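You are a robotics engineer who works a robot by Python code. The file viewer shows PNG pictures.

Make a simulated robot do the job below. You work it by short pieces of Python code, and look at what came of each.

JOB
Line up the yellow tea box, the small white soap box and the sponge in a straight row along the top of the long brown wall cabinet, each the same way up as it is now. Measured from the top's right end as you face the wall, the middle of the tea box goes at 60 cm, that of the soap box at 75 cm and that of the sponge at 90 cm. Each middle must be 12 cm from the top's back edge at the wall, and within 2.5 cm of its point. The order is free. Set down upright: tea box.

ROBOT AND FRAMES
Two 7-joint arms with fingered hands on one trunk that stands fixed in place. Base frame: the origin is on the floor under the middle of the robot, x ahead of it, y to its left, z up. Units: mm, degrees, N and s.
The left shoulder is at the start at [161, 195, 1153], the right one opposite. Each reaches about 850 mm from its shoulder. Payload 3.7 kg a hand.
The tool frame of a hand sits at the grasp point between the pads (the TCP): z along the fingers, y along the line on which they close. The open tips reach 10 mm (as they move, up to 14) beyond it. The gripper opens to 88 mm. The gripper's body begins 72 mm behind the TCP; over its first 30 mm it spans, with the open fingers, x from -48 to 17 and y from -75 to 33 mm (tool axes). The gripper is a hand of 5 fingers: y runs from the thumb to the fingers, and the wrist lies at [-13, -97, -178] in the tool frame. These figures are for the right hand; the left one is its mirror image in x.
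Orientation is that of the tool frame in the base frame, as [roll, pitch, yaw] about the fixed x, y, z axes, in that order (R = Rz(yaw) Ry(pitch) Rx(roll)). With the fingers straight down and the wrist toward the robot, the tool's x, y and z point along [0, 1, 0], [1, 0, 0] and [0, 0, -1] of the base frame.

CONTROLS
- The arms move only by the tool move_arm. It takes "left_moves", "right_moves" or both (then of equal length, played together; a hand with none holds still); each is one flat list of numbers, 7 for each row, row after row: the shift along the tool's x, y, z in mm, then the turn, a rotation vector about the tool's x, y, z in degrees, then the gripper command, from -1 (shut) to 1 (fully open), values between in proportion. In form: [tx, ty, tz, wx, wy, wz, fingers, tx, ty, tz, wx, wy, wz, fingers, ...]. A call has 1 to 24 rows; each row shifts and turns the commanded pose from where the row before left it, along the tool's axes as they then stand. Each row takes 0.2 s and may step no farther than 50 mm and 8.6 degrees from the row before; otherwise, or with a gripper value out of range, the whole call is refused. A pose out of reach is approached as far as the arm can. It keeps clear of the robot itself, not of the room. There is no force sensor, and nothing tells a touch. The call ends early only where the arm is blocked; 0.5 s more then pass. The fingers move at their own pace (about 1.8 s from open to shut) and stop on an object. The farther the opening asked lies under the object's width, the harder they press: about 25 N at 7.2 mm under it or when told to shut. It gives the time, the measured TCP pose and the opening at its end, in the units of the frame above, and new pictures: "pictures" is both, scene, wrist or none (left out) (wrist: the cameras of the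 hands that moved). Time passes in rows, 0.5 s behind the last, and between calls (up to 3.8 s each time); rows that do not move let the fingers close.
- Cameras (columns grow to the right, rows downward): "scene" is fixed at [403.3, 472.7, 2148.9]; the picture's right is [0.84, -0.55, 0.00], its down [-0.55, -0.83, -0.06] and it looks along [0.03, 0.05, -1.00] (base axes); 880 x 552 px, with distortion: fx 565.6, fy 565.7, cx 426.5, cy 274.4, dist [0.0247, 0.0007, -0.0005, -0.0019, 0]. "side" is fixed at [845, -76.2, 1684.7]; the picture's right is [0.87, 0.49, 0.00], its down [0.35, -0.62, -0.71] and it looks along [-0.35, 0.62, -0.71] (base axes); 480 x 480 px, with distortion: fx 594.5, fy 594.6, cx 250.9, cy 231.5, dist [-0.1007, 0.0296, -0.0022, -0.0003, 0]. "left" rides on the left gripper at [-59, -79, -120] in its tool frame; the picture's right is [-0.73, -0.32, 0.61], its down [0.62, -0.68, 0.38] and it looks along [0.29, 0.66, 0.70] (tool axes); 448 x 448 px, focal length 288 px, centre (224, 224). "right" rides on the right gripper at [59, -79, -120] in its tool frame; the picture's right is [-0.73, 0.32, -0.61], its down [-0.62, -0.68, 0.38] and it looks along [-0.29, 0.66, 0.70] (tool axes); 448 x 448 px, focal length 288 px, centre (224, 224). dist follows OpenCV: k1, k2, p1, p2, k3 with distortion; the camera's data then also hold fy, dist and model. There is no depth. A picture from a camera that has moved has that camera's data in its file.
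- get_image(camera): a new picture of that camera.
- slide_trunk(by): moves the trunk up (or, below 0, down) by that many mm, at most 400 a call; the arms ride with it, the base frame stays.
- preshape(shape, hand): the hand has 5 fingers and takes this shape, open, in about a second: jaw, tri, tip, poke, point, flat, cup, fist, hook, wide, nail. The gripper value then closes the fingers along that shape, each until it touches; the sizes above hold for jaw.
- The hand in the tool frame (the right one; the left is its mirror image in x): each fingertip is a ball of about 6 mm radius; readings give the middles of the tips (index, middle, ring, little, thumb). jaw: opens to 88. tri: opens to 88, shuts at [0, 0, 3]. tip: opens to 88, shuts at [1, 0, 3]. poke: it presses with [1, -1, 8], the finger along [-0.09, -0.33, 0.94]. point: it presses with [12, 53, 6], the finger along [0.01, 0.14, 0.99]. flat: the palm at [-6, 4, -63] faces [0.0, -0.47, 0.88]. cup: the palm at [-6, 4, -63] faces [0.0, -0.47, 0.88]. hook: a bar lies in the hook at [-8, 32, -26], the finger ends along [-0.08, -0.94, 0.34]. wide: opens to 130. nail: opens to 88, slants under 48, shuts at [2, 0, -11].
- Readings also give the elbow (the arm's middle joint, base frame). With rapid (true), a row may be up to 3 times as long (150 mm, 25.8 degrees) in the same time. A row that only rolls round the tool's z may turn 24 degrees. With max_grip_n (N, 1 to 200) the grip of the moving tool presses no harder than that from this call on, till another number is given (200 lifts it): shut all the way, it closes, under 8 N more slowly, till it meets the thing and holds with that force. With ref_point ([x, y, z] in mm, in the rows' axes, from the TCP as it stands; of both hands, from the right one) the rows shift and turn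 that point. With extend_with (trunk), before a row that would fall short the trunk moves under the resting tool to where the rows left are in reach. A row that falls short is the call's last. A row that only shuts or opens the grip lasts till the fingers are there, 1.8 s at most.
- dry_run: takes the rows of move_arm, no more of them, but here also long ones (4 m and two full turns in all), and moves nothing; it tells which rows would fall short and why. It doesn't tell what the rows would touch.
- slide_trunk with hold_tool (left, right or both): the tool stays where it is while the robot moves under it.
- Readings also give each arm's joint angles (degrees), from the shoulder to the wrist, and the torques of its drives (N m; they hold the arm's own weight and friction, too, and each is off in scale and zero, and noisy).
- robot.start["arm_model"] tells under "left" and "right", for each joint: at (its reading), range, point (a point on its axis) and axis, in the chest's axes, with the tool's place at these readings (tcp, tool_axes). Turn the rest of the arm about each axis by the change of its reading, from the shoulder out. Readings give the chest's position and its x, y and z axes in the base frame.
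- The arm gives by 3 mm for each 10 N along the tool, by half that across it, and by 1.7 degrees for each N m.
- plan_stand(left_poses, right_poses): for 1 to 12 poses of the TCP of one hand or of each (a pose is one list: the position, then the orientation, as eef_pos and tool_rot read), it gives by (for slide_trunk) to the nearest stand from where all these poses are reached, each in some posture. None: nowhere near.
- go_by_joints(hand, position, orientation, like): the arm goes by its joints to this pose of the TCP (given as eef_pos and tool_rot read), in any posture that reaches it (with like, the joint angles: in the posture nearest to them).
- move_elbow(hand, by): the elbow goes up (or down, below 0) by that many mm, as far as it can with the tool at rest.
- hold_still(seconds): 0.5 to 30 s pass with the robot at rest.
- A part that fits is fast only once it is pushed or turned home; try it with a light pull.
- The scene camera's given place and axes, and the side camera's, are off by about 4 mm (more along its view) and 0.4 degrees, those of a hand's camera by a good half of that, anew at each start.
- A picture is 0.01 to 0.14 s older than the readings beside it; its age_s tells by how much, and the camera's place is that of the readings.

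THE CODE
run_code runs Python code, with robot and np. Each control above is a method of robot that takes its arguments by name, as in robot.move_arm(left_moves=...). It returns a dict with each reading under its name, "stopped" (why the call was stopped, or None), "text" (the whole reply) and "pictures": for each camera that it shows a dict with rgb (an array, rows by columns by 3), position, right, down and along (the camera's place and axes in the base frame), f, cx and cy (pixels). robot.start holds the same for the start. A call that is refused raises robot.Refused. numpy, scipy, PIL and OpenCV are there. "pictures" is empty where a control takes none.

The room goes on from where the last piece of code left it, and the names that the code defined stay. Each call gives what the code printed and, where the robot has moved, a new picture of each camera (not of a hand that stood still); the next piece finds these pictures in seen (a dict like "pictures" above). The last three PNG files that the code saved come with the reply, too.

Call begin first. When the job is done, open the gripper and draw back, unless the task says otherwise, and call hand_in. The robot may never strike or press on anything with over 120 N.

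Request:
begin()

```text
The code runs in /workdir/runs/start0.
clock: 0.0
left_eef_pos: [327.4, 501.2, 1233.9]
left_tool_rot: [-179.9, 0.0, 90.0]
left_opening: 87.6
left_shape: jaw
left_fingertips: [[-5.2, 49.1, 2.0], [8.9, 49.8, 2.8], [23.0, 50.5, -0.4], [35.1, 47.7, -15.4], [0.1, -49.7, 0.7]]
left_joint angles: [-40.0, 74.0, 126.6, 110.2, 102.9, -115.2, 7.9]
left_joint torques: [-0.27, 7.07, 3.53, -0.49, -0.01, 0.53, 0.0]
left_elbow: [93.3, 521.5, 1134.7]
right_eef_pos: [515.8, 67.5, 1243.0]
right_tool_rot: [-179.9, -0.1, 90.0]
right_opening: 87.5
right_shape: jaw
right_fingertips: [[5.1, 48.6, 1.9], [-9.1, 50.6, 1.8], [-23.0, 50.0, 0.5], [-36.4, 48.1, -16.0], [1.2, -50.1, 1.1]]
right_joint angles: [135.9, 10.1, -65.3, 102.5, -98.6, 114.2, -92.3]
right_joint torques: [14.31, 0.93, 7.31, -3.09, -0.47, 0.0, 0.08]
right_elbow: [461.5, -229.1, 1296.3]
trunk travel left (down, up): [-175.0, 240.0]
chest position: [142.9, -0.1, 1160.1]
chest axes: [[0.9275, 0.0004, -0.3737], [-0.0004, 1.0, 0.0], [0.3737, 0.0002, 0.9275]]
at 0 s; pictures: scene, right, left, side
```

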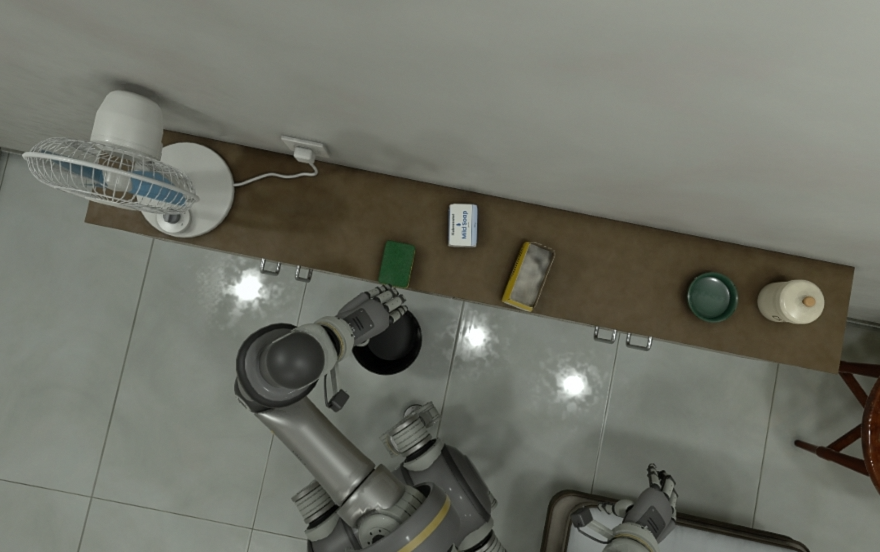

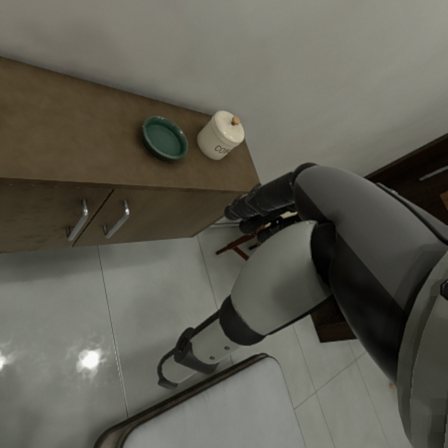

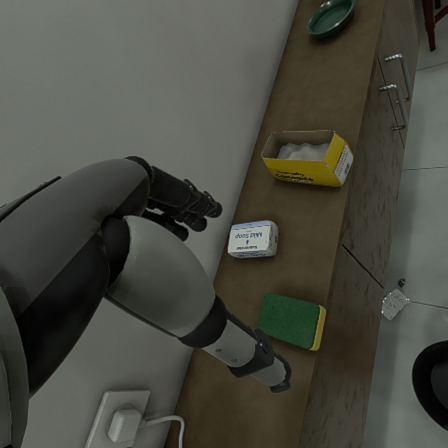

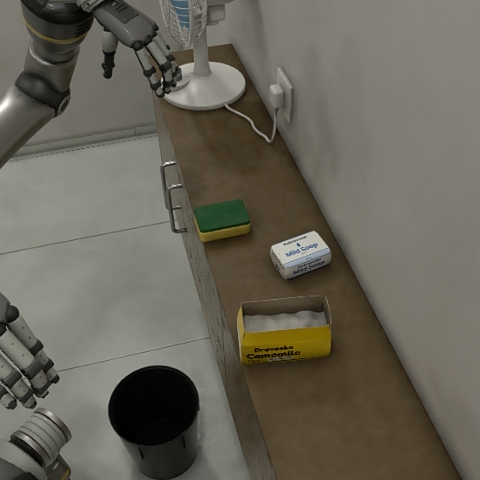

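```python
import numpy as np, cv2
from PIL import Image
S=robot.start
print(S.keys())
for k,v in S['pictures'].items():
    print(k,{a:(b if a!='rgb' else b.shape) for a,b in v.items()})
print(S['arm_model'])
print(S['text'])
def up(img,name,s=2,box=None):
    im=Image.fromarray(img)
    if box: im=im.crop(box)
    im=im.resize((int(im.width*s),int(im.height*s)),Image.BICUBIC); im.save(name)
up(S['pictures']['scene']['rgb'],'a.png',2)
up(S['pictures']['side']['rgb'],'b.png',2.5)
up(S['pictures']['left']['rgb'],'c.png',2.5)
```

```text
dict_keys(['stopped', 'text', 'clock', 'left_eef_pos', 'left_tool_rot', 'left_opening', 'left_shape', 'left_fingertips', 'left_joint angles', 'left_joint torques', 'left_elbow', 'right_eef_pos', 'right_tool_rot', 'right_opening', 'right_shape', 'right_fingertips', 'right_joint angles', 'right_joint torques', 'right_elbow', 'trunk travel left (down, up)', 'chest position', 'chest axes', 'pictures', 'arm_model'])
scene {'position': array([ 403.3,  472.7, 2148.9]), 'right': array([ 0.8356, -0.5493,  0.    ]), 'down': array([-0.5483, -0.834 , -0.0619]), 'along': array([ 0.034 ,  0.0518, -0.9981]), 'f': 565.6, 'cx': 426.5, 'cy': 274.4, 'fy': 565.7, 'dist': array([ 0.0247,  0.0007, -0.0005, -0.0019,  0.    ]), 'model': 'radial', 'age_s': 0.103, 'rgb': (552, 880, 3)}
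right {'position': array([ 435.5,  125.1, 1362.4]), 'right': array([ 0.3249, -0.7262,  0.6058]), 'down': array([-0.6812, -0.624 , -0.3828]), 'along': array([ 0.656 , -0.2883, -0.6975]), 'f': 287.5, 'cx': 224.0, 'cy': 224.0, 'age_s': 0.096, 'rgb': (448, 448, 3)}
left {'position': array([ 249.1,  441. , 1355.5]), 'right': array([-0.3224, -0.7256, -0.6079]), 'down': array([-0.6809,  0.6238, -0.3835]), 'along': array([ 0.6576,  0.2904, -0.6952]), 'f': 287.5, 'cx': 224.0, 'cy': 224.0, 'age_s': 0.085, 'rgb': (448, 448, 3)}
side {'position': array([ 845. ,  -76.2, 1684.7]), 'right': array([0.8714, 0.4906, 0.    ]), 'down': array([ 0.3468, -0.616 , -0.7073]), 'along': array([-0.347 ,  0.6163, -0.7069]), 'f': 594.5, 'cx': 250.9, 'cy': 231.5, 'fy': 594.6, 'dist': array([-0.1007,  0.0296, -0.0022, -0.0003,  0.    ]), 'model': 'radial', 'age_s': 0.09, 'rgb': (480, 480, 3)}
{'left': {'at': [-40.04, 73.96, 126.63, 110.21, 102.95, -115.17, 7.9], 'range': [[-66.0, 170.0], [-23.0, 147.0], [-147.0, 147.0], [2.0, 144.0], [-164.0, 164.0], [-115.0, 115.0], [-172.0, 172.0]], 'point': [[20.0, 125.0, 0.0], [20.0, 195.0, 0.0], [2.3, 291.0, -21.1], [-38.0, 521.5, -41.2], [-32.9, 538.7, 60.0], [-12.4, 512.8, 266.3], [34.7, 512.7, 237.9]], 'axis': [[0.0, -1.0, 0.0], [0.7656, 0.0, -0.6433], [0.1778, -0.9611, 0.2116], [0.9833, 0.1649, -0.0771], [-0.0982, 0.124, -0.9874], [-0.0709, -0.9906, -0.1173], [-0.8566, 0.0002, 0.516]], 'slides': [False, False, False, False, False, False, False], 'tcp': [143.9, 500.1, 137.5], 'tool_axes': [[0.0001, 1.0, -0.0004], [0.9276, 0.0001, 0.3736], [0.3736, -0.0004, -0.9276]]}, 'right': {'at': [135.88, 10.13, -65.3, 102.51, -98.58, 114.21, -92.31], 'range': [[-66.0, 170.0], [-23.0, 147.0], [-147.0, 147.0], [2.0, 144.0], [-164.0, 164.0], [-115.0, 115.0], [-172.0, 172.0]],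 'point': [[20.0, -125.0, 0.0], [20.0, -195.0, 0.0], [88.4, -212.6, 70.6], [242.4, -226.7, 247.3], [228.6, -136.5, 294.6], [159.1, 53.9, 345.3], [206.2, 53.9, 316.9]], 'axis': [[0.0, -1.0, 0.0], [0.7178, 0.0, -0.6962], [0.6854, -0.1759, 0.7066], [-0.7033, -0.4114, 0.5797], [-0.3327, 0.9112, 0.243], [-0.5162, 0.0397, -0.8555], [0.8562, 0.0004, -0.5166]], 'slides': [False, False, False, False, False, False, False], 'tcp': [315.3, 66.5, 216.5], 'tool_axes': [[-0.0006, 1.0, -0.0002], [0.9279, 0.0006, 0.3729], [0.3729, 0.0, -0.9279]]}}
clock: 0.0
left_eef_pos: [327.4, 501.2, 1233.9]
left_tool_rot: [-179.9, 0.0, 90.0]
left_opening: 87.6
left_shape: jaw
left_fingertips: [[-5.2, 49.1, 2.0], [8.9, 49.8, 2.8], [23.0, 50.5, -0.4], [35.1, 47.7, -15.4], [0.1, -49.7, 0.7]]
left_joint angles: [-40.0, 74.0, 126.6, 110.2, 102.9, -115.2, 7.9]
left_joint torques: [-0.27, 7.07, 3.53, -0.49, -0.01, 0.53, 0.0]
left_elbow: [93.3, 521.5, 1134.7]
right_eef_pos: [515.8, 67.5, 1243.0]
right_tool_rot: [-179.9, -0.1, 90.0]
right_opening: 87.5
right_shape: jaw
right_fingertips: [[5.1, 48.6, 1.9], [-9.1, 50.6, 1.8], [-23.0, 50.0, 0.5], [-36.4, 48.1, -16.0], [1.2, -50.1, 1.1]]
right_joint angles: [135.9, 10.1, -65.3, 102.5, -98.6, 114.2, -92.3]
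right_joint torques: [14.31, 0.93, 7.31, -3.09, -0.47, 0.0, 0.08]
right_elbow: [461.5, -229.1, 1296.3]
trunk travel left (down, up): [-175.0, 240.0]
chest position: [142.9, -0.1, 1160.1]
chest axes: [[0.9275, 0.0004, -0.3737], [-0.0004, 1.0, 0.0], [0.3737, 0.0002, 0.9275]]
at 0 s; pictures: a.png, b.png, c.png
```

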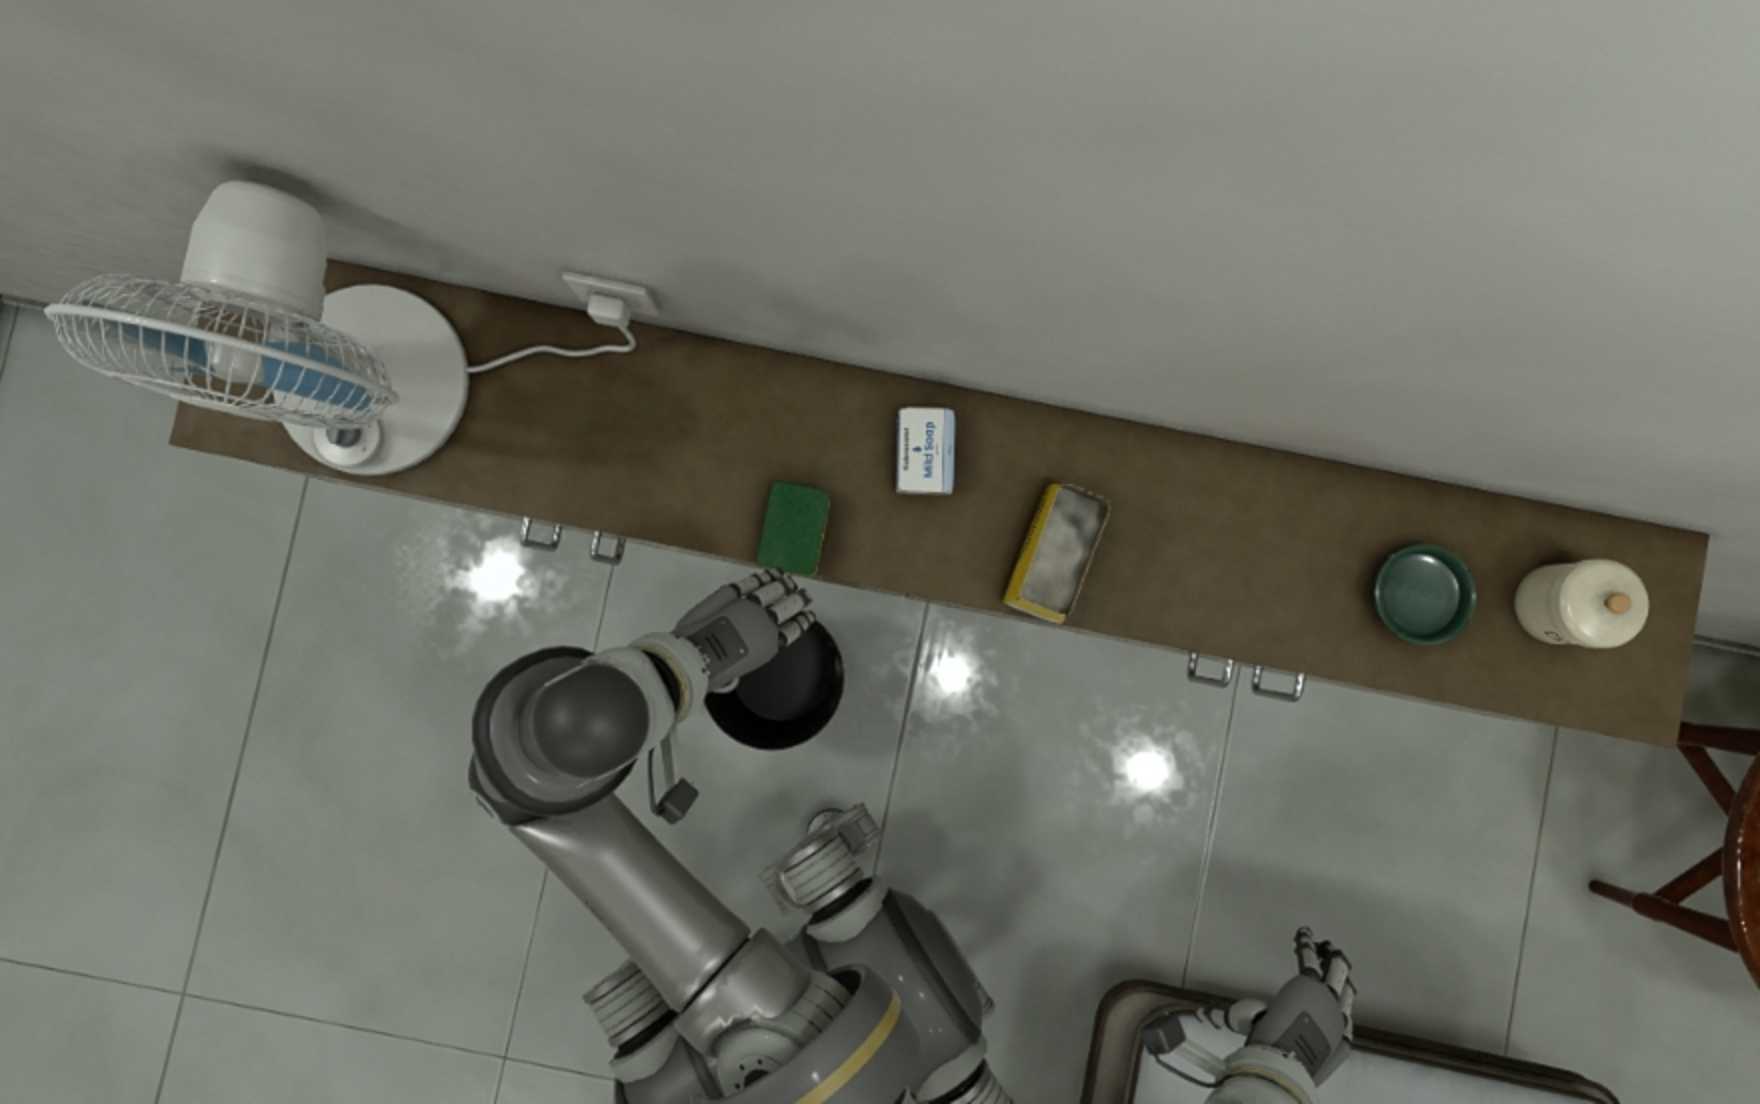

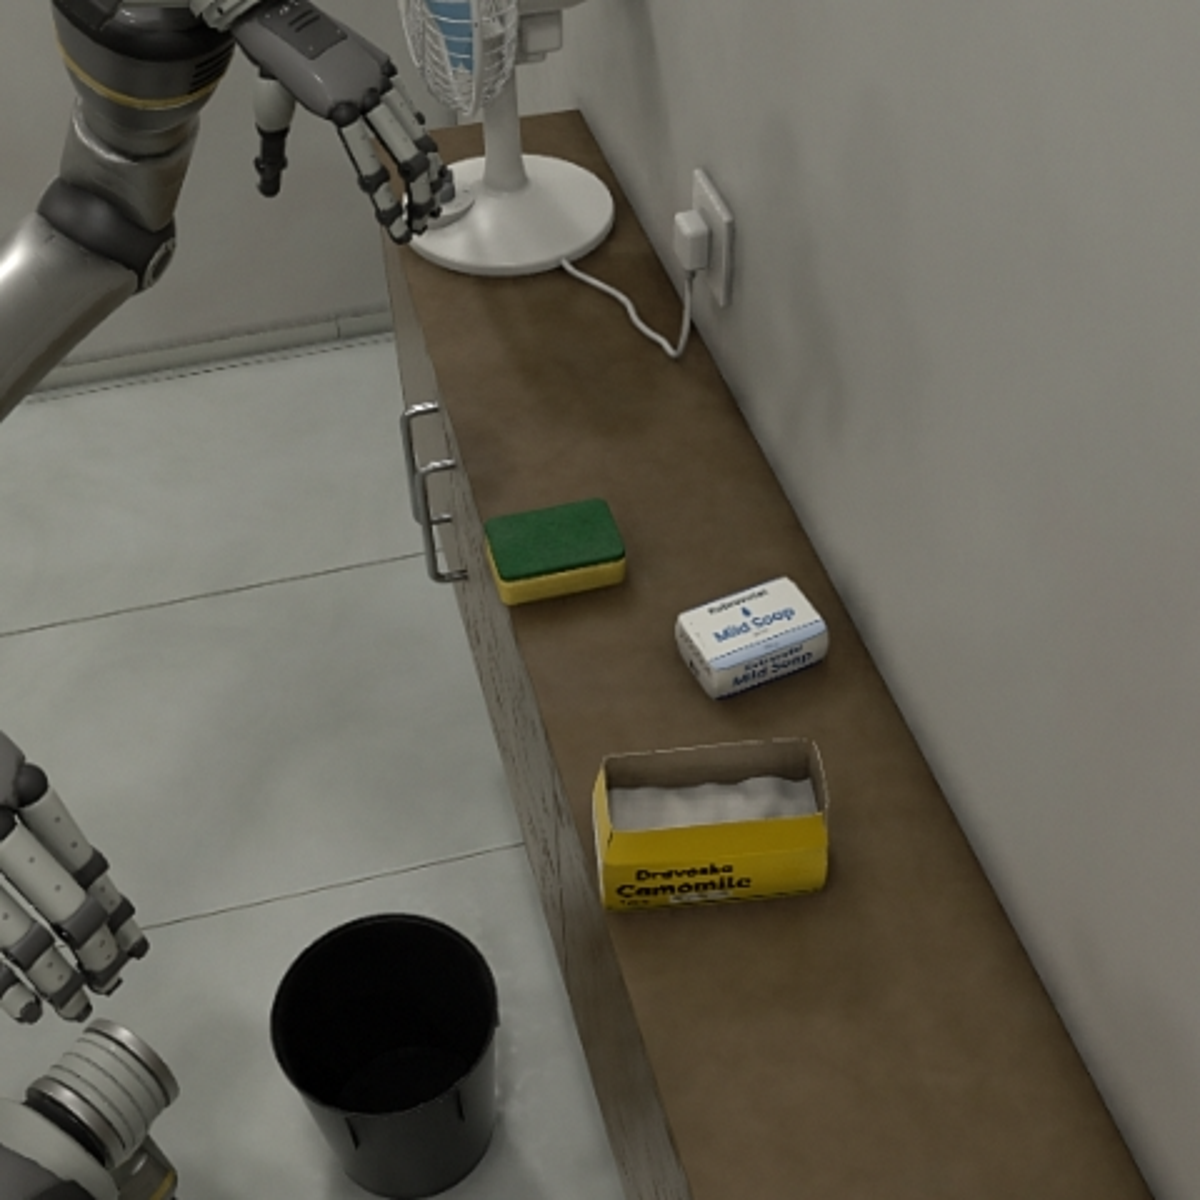

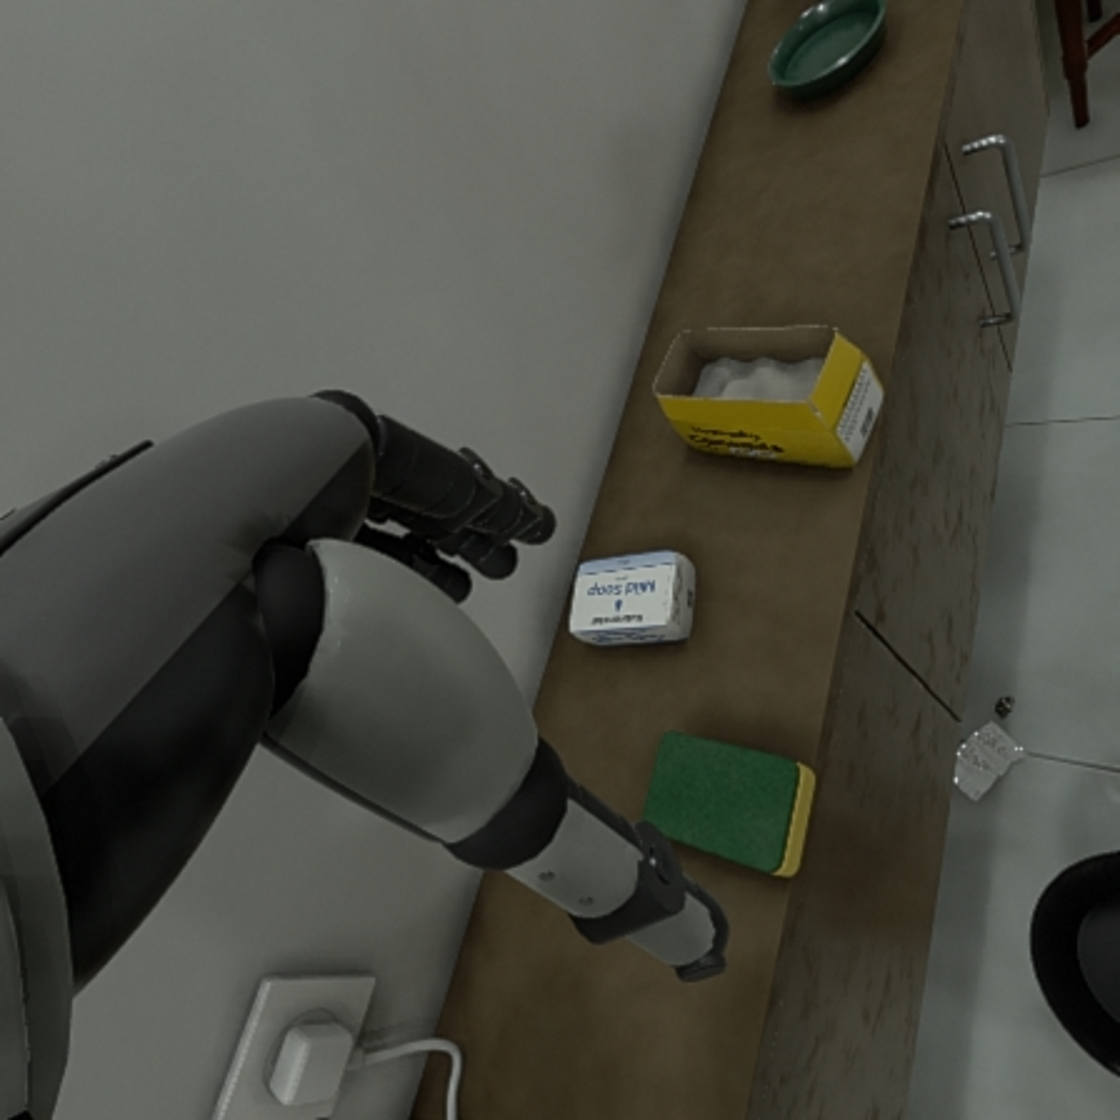

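```python
from scipy.spatial.transform import Rotation as Rot
from scipy.optimize import least_squares
from PIL import ImageDraw
def Kd(c):
    K=np.array([[c['f'],0,c['cx']],[0,c.get('fy',c['f']),c['cy']],[0,0,1.]]); d=np.array(c.get('dist',np.zeros(5)),float); return K,d
def Rc(c):
    R=np.array([c['right'],c['down'],c['along']],float); u,s,v=np.linalg.svd(R); return u@v
def ray(c,p):
    K,d=Kd(c); q=cv2.undistortPoints(np.array([[p]],float),K,d)[0,0]
    v=Rc(c).T@np.array([q[0],q[1],1]); return np.array(c['position'],float),v/np.linalg.norm(v)
def onz(c,p,z):
    o,v=ray(c,p); return o+v*(z-o[2])/v[2]
def proj(c,P):
    K,d=Kd(c); P=np.atleast_2d(np.array(P,float)); Q=(P-c['position'])@Rc(c).T
    return cv2.projectPoints(Q,np.zeros(3),np.zeros(3),K,d)[0][:,0]
def tri(obs):
    A=np.zeros((3,3));b=np.zeros(3);rs=[]
    for c,p in obs:
        o,v=ray(c,p);M=np.eye(3)-np.outer(v,v);A+=M;b+=M@o;rs.append((o,M))
    X=np.linalg.solve(A,b);return X,[round(float(np.linalg.norm(M@(X-o))),1) for o,M in rs]
def crop(img,box,s,name,step=10,pts=None):
    im=Image.fromarray(img).crop(box); im=im.resize((im.width*s,im.height*s),Image.BICUBIC)
    d=ImageDraw.Draw(im)
    for x in range((box[0]//step+1)*step,box[2],step):
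        X=(x-box[0]+.5)*s; d.line([X,0,X,8],fill='red'); d.text((X-8,10),str(x),fill='red')
    for y in range((box[1]//step+1)*step,box[3],step):
        Y=(y-box[1]+.5)*s; d.line([0,Y,8,Y],fill='red'); d.text((10,Y-5),str(y),fill='red')
    if pts is not None:
        for p in pts:
            X=(p[0]-box[0]+.5)*s;Y=(p[1]-box[1]+.5)*s; d.ellipse([X-2,Y-2,X+2,Y+2],fill='red')
    im.save(name)
P0=S['pictures']; np.set_printoptions(precision=1,suppress=True)
crop(P0['scene']['rgb'],(365,185,575,325),7,'a.png')
crop(P0['side']['rgb'],(180,185,350,375),6,'b.png')
crop(P0['left']['rgb'],(215,115,365,360),5,'c.png')
```

```text
at 0 s; pictures: a.png, b.png, c.png
```

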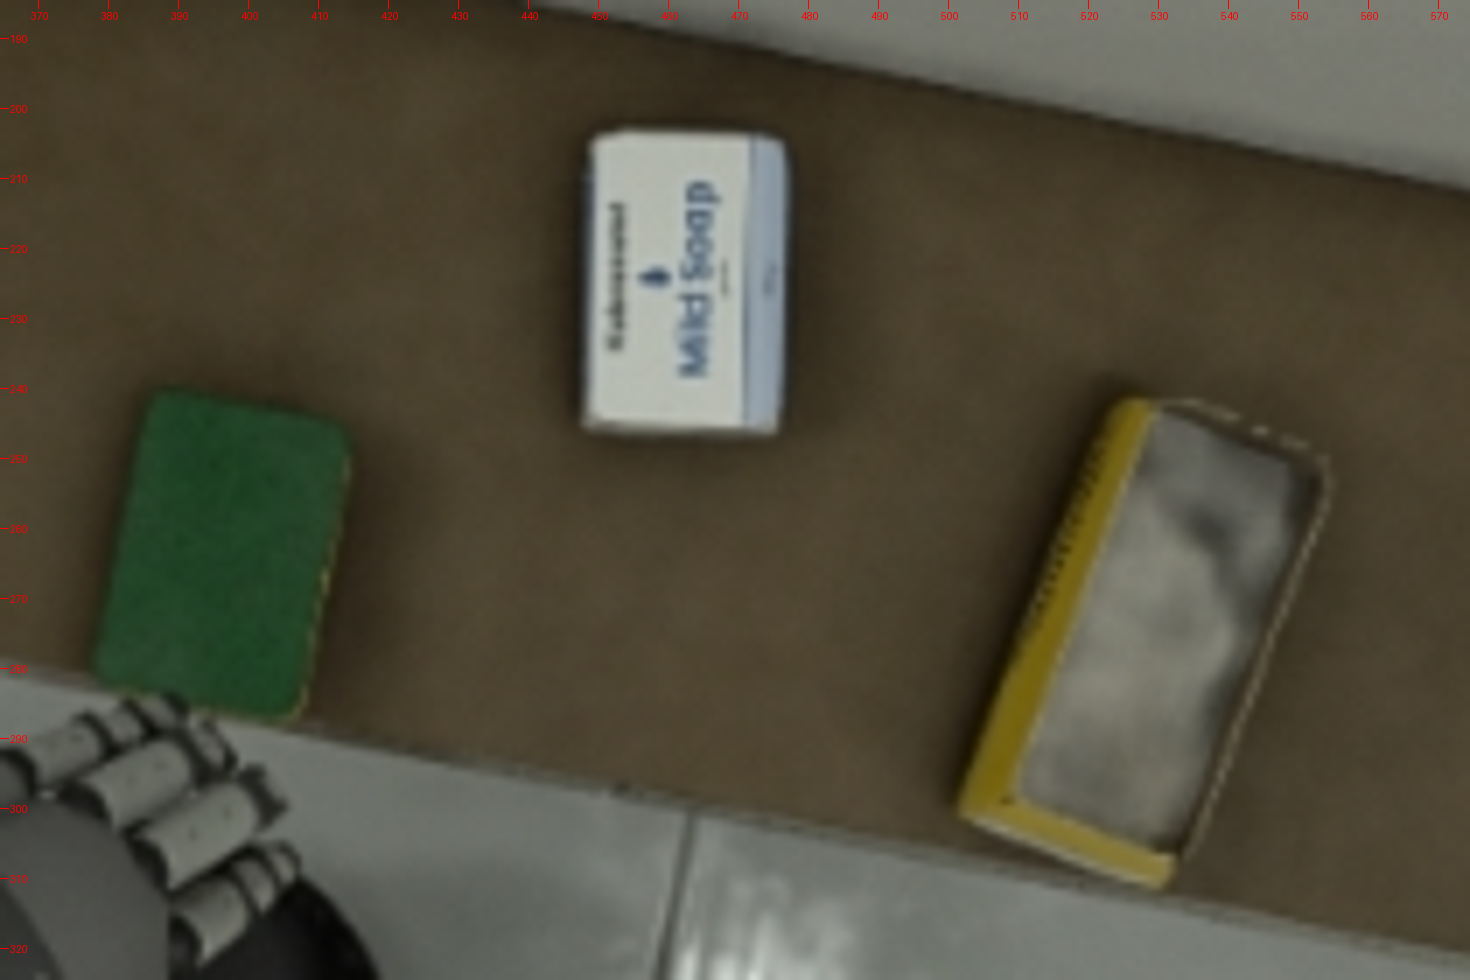

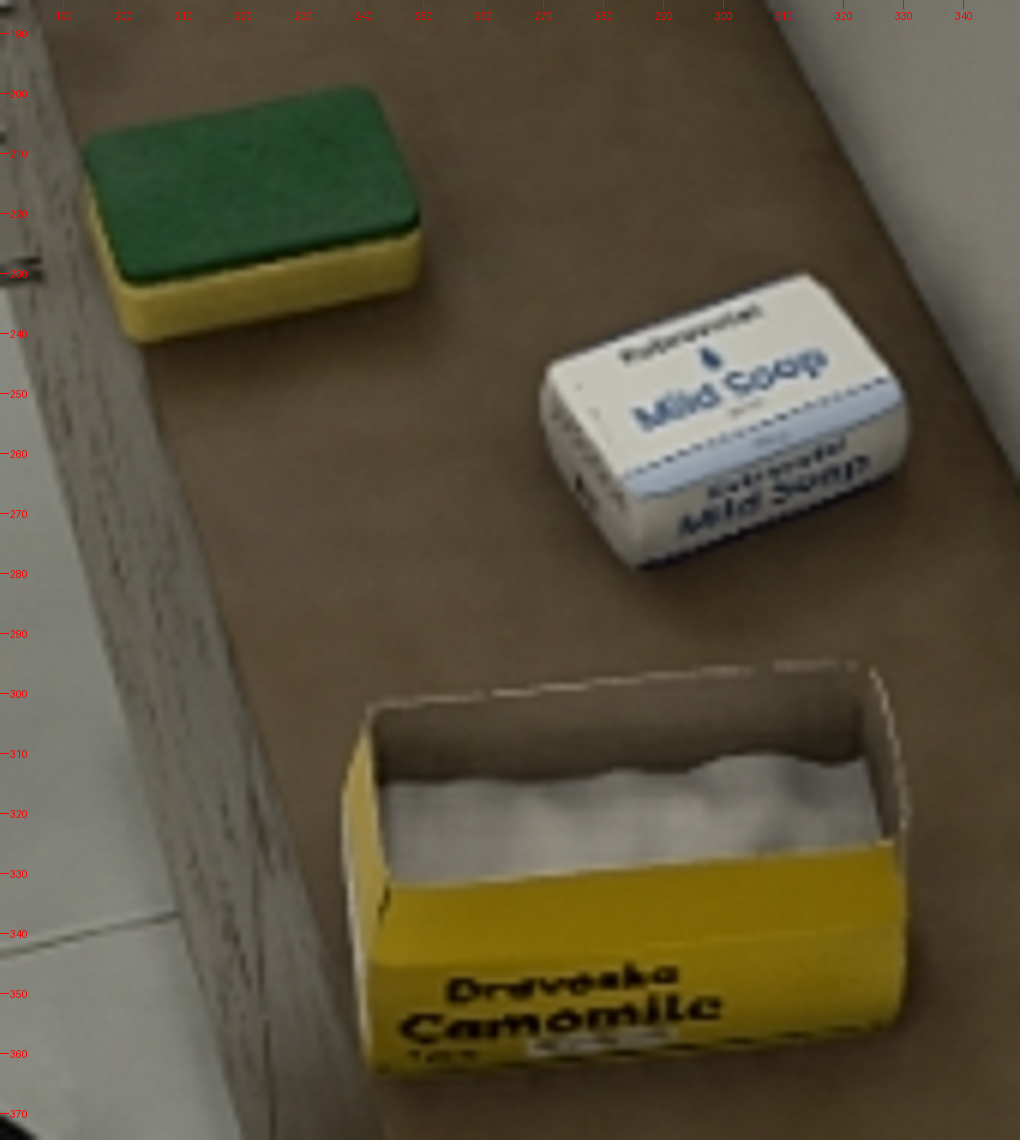

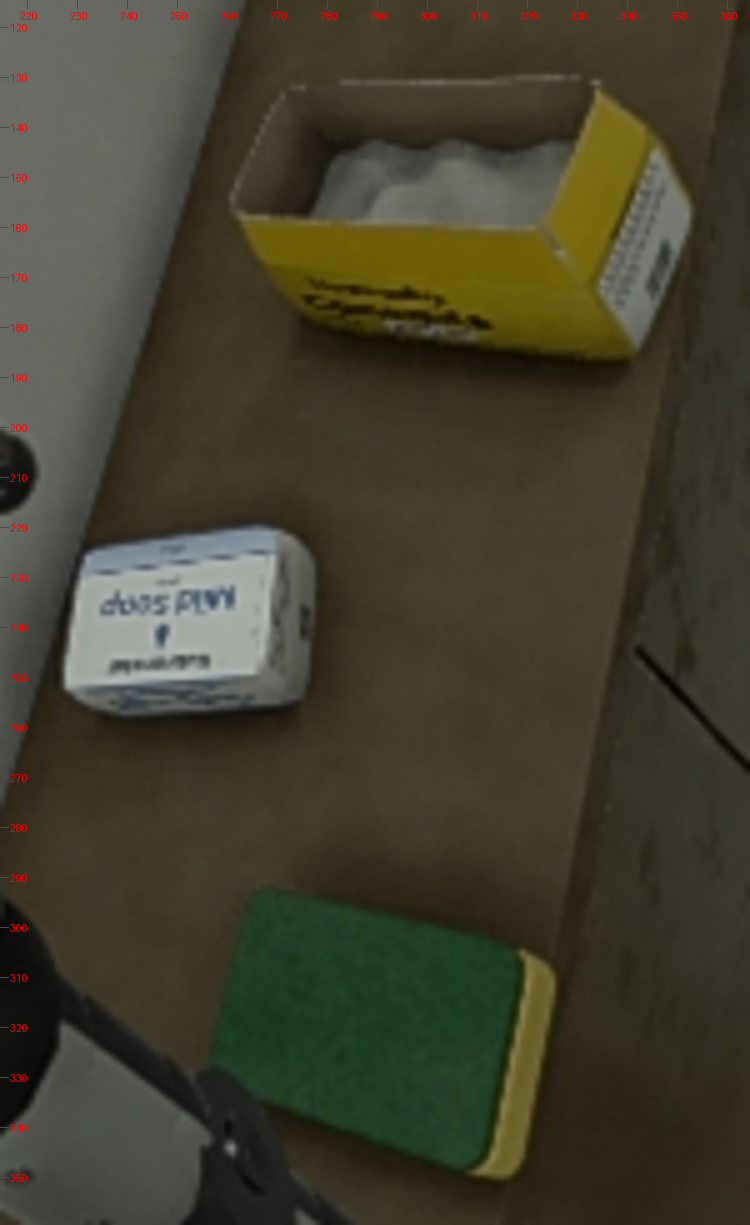

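```python
sc,sd,lf,rt=P0['scene'],P0['side'],P0['left'],P0['right']
A=lambda X,Y:(365+X/7-.5,185+Y/7-.5)
B=lambda X,Y:(180+X/6-.5,185+Y/6-.5)
C=lambda X,Y:(215+X/5-.5,115+Y/5-.5)
print('drop',tri([(sc,A(655,277)),(sd,B(711,358)),(lf,C(163,636))]))
print('tea rim front-left',tri([(sc,A(1012,790)),(sd,B(372,712)),(lf,C(545,228))]))
print('tea rim front-right',tri([(sc,A(1178,855)),(sd,B(388,882)),(lf,C(598,85))]))
print('tea rim back-left',tri([(sc,A(1158,402)),(sd,B(870,662)),(lf,C(233,212))]))
print('tea rim back-right',tri([(sc,A(1333,465)),(sd,B(903,842)),(lf,C(290,87))]))
print('sponge BL',tri([(sc,A(152,382)),(sd,B(372,80))]))
print('sponge BR',tri([(sc,A(355,427)),(sd,B(425,218)),(lf,C(253,883))]))
print('sponge FR',tri([(sc,A(295,722)),(sd,B(125,280)),(lf,C(525,948))]))
print('sponge FL',tri([(sc,A(90,682)),(sd,B(78,137)),(lf,C(485,1175))]))
print('tea bottom FL',tri([(sc,A(958,815)),(lf,C(632,361))]))
crop(sc['rgb'],(680,245,880,390),7,'a.png')
crop(rt['rgb'],(0,40,290,260),5,'b.png')
crop(sc['rgb'],(70,110,340,290),5,'c.png')
```

```text
drop (array([564.5, 587.3, 940.6]), [3.8, 1.9, 2.8])
tea rim front-left (array([561.7, 397.7, 984.3]), [3.6, 1.8, 2.7])
tea rim front-right (array([591.6, 355.3, 985.5]), [3.5, 2.4, 2.9])
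tea rim back-left (array([662.6, 469.9, 987.2]), [4.6, 2.6, 2.9])
tea rim back-right (array([693.9, 425. , 986.6]), [4.0, 2.3, 3.0])
sponge BL (array([415.1, 648.3, 932.9]), [1.4, 1.4])
sponge BR (array([462.4, 599.9, 938.1]), [4.0, 1.9, 3.1])
sponge FR (array([396.9, 534.4, 935.9]), [3.6, 1.4, 2.8])
sponge FL (array([351.1, 578.7, 936.7]), [3.7, 0.9, 3.0])
tea bottom FL (array([549.3, 399. , 919.6]), [0.1, 0.1])
at 0 s; pictures: a.png, b.png, c.png
```

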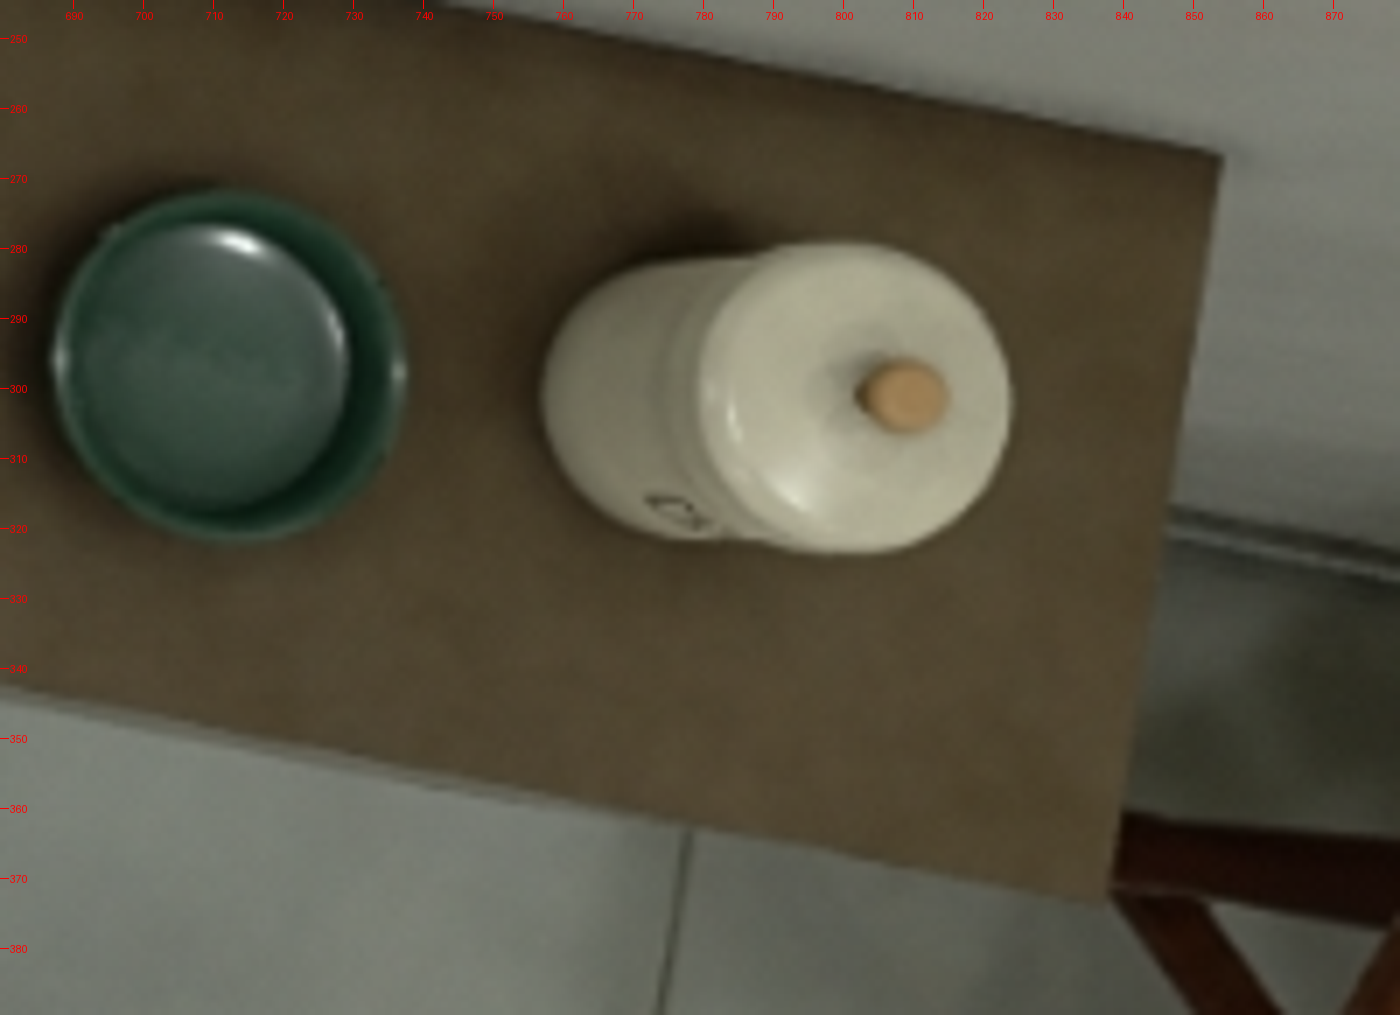

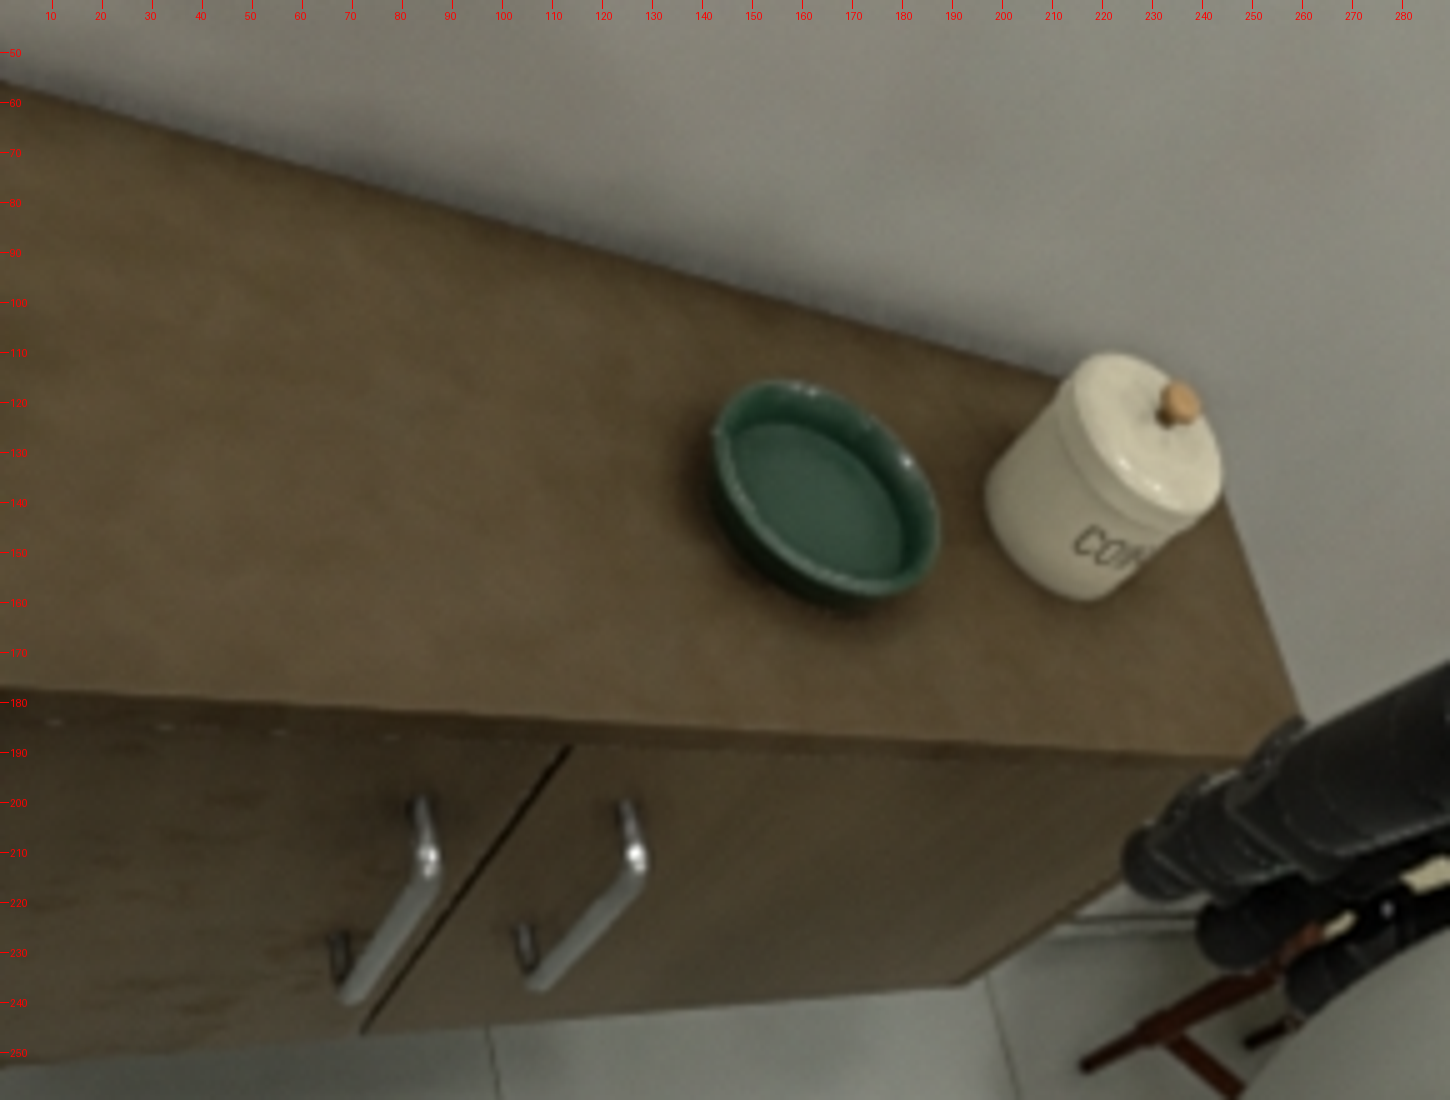

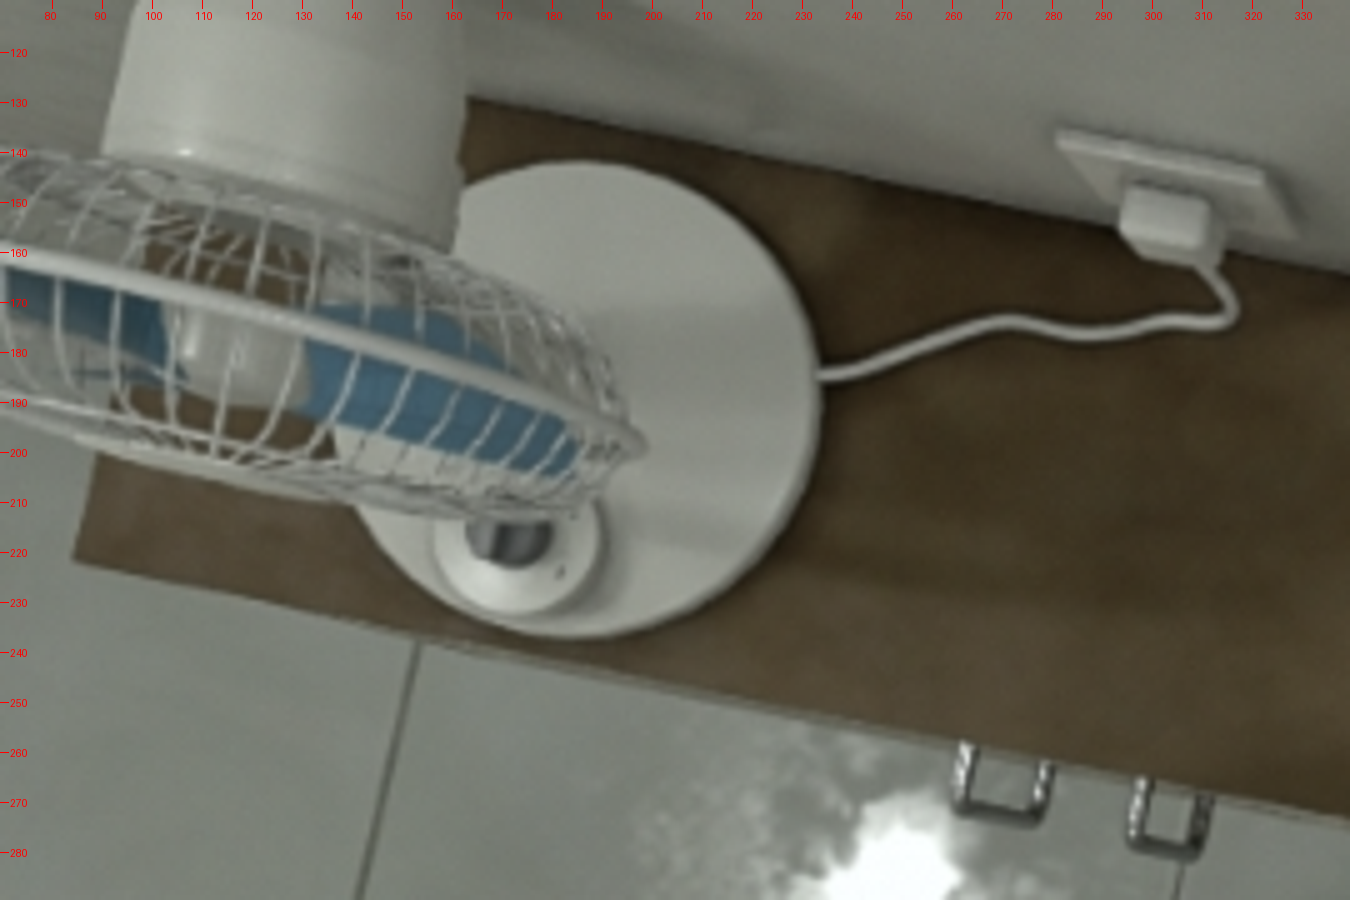

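```python
A2=lambda X,Y:(680+X/7-.5,245+Y/7-.5)
A3=lambda X,Y:(70+X/5-.5,110+Y/5-.5)
R2=lambda X,Y:(X/5-.5,40+Y/5-.5)
for h in (900,905,910):
    RB=onz(sc,A2(1224,155),h);RF=onz(sc,A2(1108,906),h);LF=onz(sc,A3(72,560),h);Bk=onz(sc,A3(470,97),h)
    u=(LF-RF);L=np.linalg.norm(u);u/=L;n=np.array([-u[1],u[0],0]) # toward room
    print(h,RB,RF,LF,L,np.degrees(np.arctan2(u[1],u[0])))
    cf=lambda P:np.array([(P-RB)@u,(P-RB)@n,P[2]])
    print(' scene',cf(RF),cf(LF),cf(Bk))
    print(' right back',[cf(onz(rt,R2(*p),h)) for p in [(0,80),(1055,378)]],'front',[cf(onz(rt,R2(*p),h)) for p in [(0,687),(1240,758)]],'end',[cf(onz(rt,R2(*p),h)) for p in [(1228,505),(1300,712)]])
    print(' left back',[cf(onz(lf,C(*p),h)) for p in [(245,0),(0,812)]],'front',[cf(onz(lf,C(*p),h)) for p in [(735,5),(575,870)]])
    print(' side back',[cf(onz(sd,(p[0]/2.5-.5,p[1]/2.5-.5),h)) for p in [(579,110),(1157,1198)]],'front',[cf(onz(sd,B(*p),h)) for p in [(30,0),(385,1130)]])
print(tri([(sc,A2(912,397)),(rt,R2(1181,400))]))
```

```text
900 [1238.9   36.1  900. ] [1072.2 -133.1  900. ] [-119.3 1048.2  900. ] 1677.8269954166515 135.24716881215394
 scene [ -0.7 237.4 900. ] [1677.1  237.4  900. ] [1554.2    0.1  900. ]
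 right back [array([576.8,   2.9, 900. ]), array([115.2,   8.8, 900. ])] front [array([592.9, 238.4, 900. ]), array([ 71. , 242.7, 900. ])] end [array([  5. ,  72.2, 900. ]), array([  7.3, 211.2, 900. ])]
 left back [array([518.,  -9., 900.]), array([937. , -10.3, 900. ])] front [array([584.3, 231.8, 900. ]), array([915.9, 233. , 900. ])]
 side back [array([1677.6,   -5.9,  900. ]), array([423.9,  -2.7, 900. ])] front [array([1122.5,  235.2,  900. ]), array([667.1, 235.9, 900. ])]
905 [1235.5   37.8  905. ] [1069.6 -130.6  905. ] [-117.2 1045.9  905. ] 1671.1097762821466 135.24716881215394
 scene [ -0.7 236.5 905. ] [1670.4  236.5  905. ] [1548.     0.1  905. ]
 right back [array([573.8,   7.2, 905. ]), array([117.2,  13. , 905. ])] front [array([589.7, 240.2, 905. ]), array([ 73.5, 244.4, 905. ])] end [array([  8.1,  75.8, 905. ]), array([ 10.5, 213.3, 905. ])]
 left back [array([519.6,  -5.6, 905. ]), array([934. ,  -6.8, 905. ])] front [array([585.1, 232.6, 905. ]), array([913.1, 233.9, 905. ])]
 side back [array([1664.5,   -4.7,  905. ]), array([418.9,  -1.5, 905. ])] front [array([1113.1,  234.9,  905. ]), array([660.6, 235.5, 905. ])]
910 [1232.2   39.6  910. ] [1066.9 -128.2  910. ] [-115.1 1043.6  910. ] 1664.3925571476416 135.24716881215394
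 scene [ -0.7 235.5 910. ] [1663.7  235.5  910. ] [1541.8    0.1  910. ]
 right back [array([570.8,  11.5, 910. ]), array([119.2,  17.3, 910. ])] front [array([586.5, 241.9, 910. ]), array([ 75.9, 246.1, 910. ])] end [array([ 11.3,  79.3, 910. ]), array([ 13.6, 215.3, 910. ])]
 left back [array([521.1,  -2.1, 910. ]), array([930.9,  -3.4, 910. ])] front [array([585.9, 233.4, 910. ]), array([910.3, 234.7, 910. ])]
 side back [array([1651.5,   -3.5,  910. ]), array([413.9,  -0.3, 910. ])] front [array([1103.6,  234.5,  910. ]), array([654. , 235.2, 910. ])]
(array([1057.3,   63.2, 1000.5]), [0.2, 0.2])
at 0 s; pictures: none, as the robot has not moved
```

```python
h=905.
RB=np.array([1235.5,37.8,0]); th=np.radians(135.25); U=np.array([np.cos(th),np.sin(th),0]); N=np.array([-U[1],U[0],0]); Z=np.array([0,0,1.])
def W(s,d,z): return RB+s*U+d*N+z*Z
def CF(P): P=np.array(P,float); return np.array([(P-RB)@U,(P-RB)@N,P[2]])
last=S
def pose(hand,r=None):
    r=r or last
    return np.array(r[hand+'_eef_pos'],float),Rot.from_euler('xyz',r[hand+'_tool_rot'],degrees=True)
def ori(yaw,tilt=0,lean=0):
    return Rot.from_euler('xyz',[180,0,yaw],degrees=True)*Rot.from_euler('y',tilt,degrees=True)*Rot.from_euler('x',lean,degrees=True)
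def rows(p0,R0,p1,R1,g,step=30,astep=6,n=None):
    rv=(R0.inv()*R1).as_rotvec()
    n=n or max(1,int(np.ceil(np.linalg.norm(p1-p0)/step)),int(np.ceil(np.degrees(np.linalg.norm(rv))/astep)))
    out=[];R=R0
    for i in range(n):
        out.append(list(R.inv().apply((p1-p0)/n))+list(np.degrees(rv/n))+[g]); R=R*Rot.from_rotvec(rv/n)
    return out
flat=lambda rs:[float(x) for r in rs for x in r]
def fk(hand,r):
    m=S['arm_model'][hand]; q=np.array(r[hand+'_joint angles'])-m['at']
    pts=[np.array(p,float) for p in m['point']]+[np.array(m['tcp'],float)]; ax=[np.array(a,float) for a in m['axis']]
    for i in range(7):
        R=Rot.from_rotvec(ax[i]/np.linalg.norm(ax[i])*np.radians(q[i]))
        for j in range(i+1,8): pts[j]=pts[i]+R.apply(pts[j]-pts[i])
        for j in range(i+1,7): ax[j]=R.apply(ax[j])
    Cx=np.array(r['chest axes']).T
    return np.array([r['chest position']+Cx@p for p in pts])
def rep(hand='left',r=None):
    r=r or last
    p,R=pose(hand,r); print(hand,'stopped',r['stopped'],'tcp',p,'cab',CF(p),'rot',r[hand+'_tool_rot'],'open',r[hand+'_opening'],'\n q',r[hand+'_joint angles'],'tq',r[hand+'_joint torques'],'elbow cab',CF(r[hand+'_elbow']),'wrist cab',CF(fk(hand,r)[5]))
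rep('left');rep('right')
p,R=pose('left')
way=[(W(950,200,1150),ori(45)),(W(700,165,1100),ori(45)),(W(700,165,940),ori(35)),(W(600,120,940),ori(45)),(W(858,85,1000),ori(55,10)),(W(858,85,920),ori(55,10)),(W(750,120,920),ori(45,10)),(W(978,190,920),ori(45)),(W(900,120,920),ori(45))]
rs=[]
for p1,R1 in way:
    rs+=rows(p,R,p1,R1,1,n=1);p,R=p1,R1
print(robot.dry_run(left_moves=flat(rs))['text'])
print(ori(45,10).as_matrix().round(2).tolist())
```

```text
left stopped None tcp [ 327.4  501.2 1233.9] cab [ 971.2  310.2 1233.9] rot [-179.9, 0.0, 90.0] open 87.6 
 q [-40.0, 74.0, 126.6, 110.2, 102.9, -115.2, 7.9] tq [-0.27, 7.07, 3.53, -0.49, -0.01, 0.53, 0.0] elbow cab [1151.7  460.6 1134.7] wrist cab [1047.8  370.  1411.8]
right stopped None tcp [ 515.8   67.5 1243. ] cab [ 532.   485.6 1243. ] rot [-179.9, -0.1, 90.0] open 87.5 
 q [135.9, 10.1, -65.3, 102.5, -98.6, 114.2, -92.3] tq [14.31, 0.93, 7.31, -3.09, -0.47, 0.0, 0.08] elbow cab [ 361.8  734.5 1296.3] wrist cab [ 591.1  563.  1421. ]
every row is in reach
left fingertips at the last pose, as now bent (base frame): [[543.0, 547.0, 919.0], [554.0, 556.0, 918.0], [564.0, 566.0, 921.0], [571.0, 577.0, 937.0], [477.0, 620.0, 920.0]]
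[[0.7, 0.71, 0.12], [0.7, -0.71, 0.12], [0.17, 0.0, -0.98]]
at 0 s; pictures: scene, side
```

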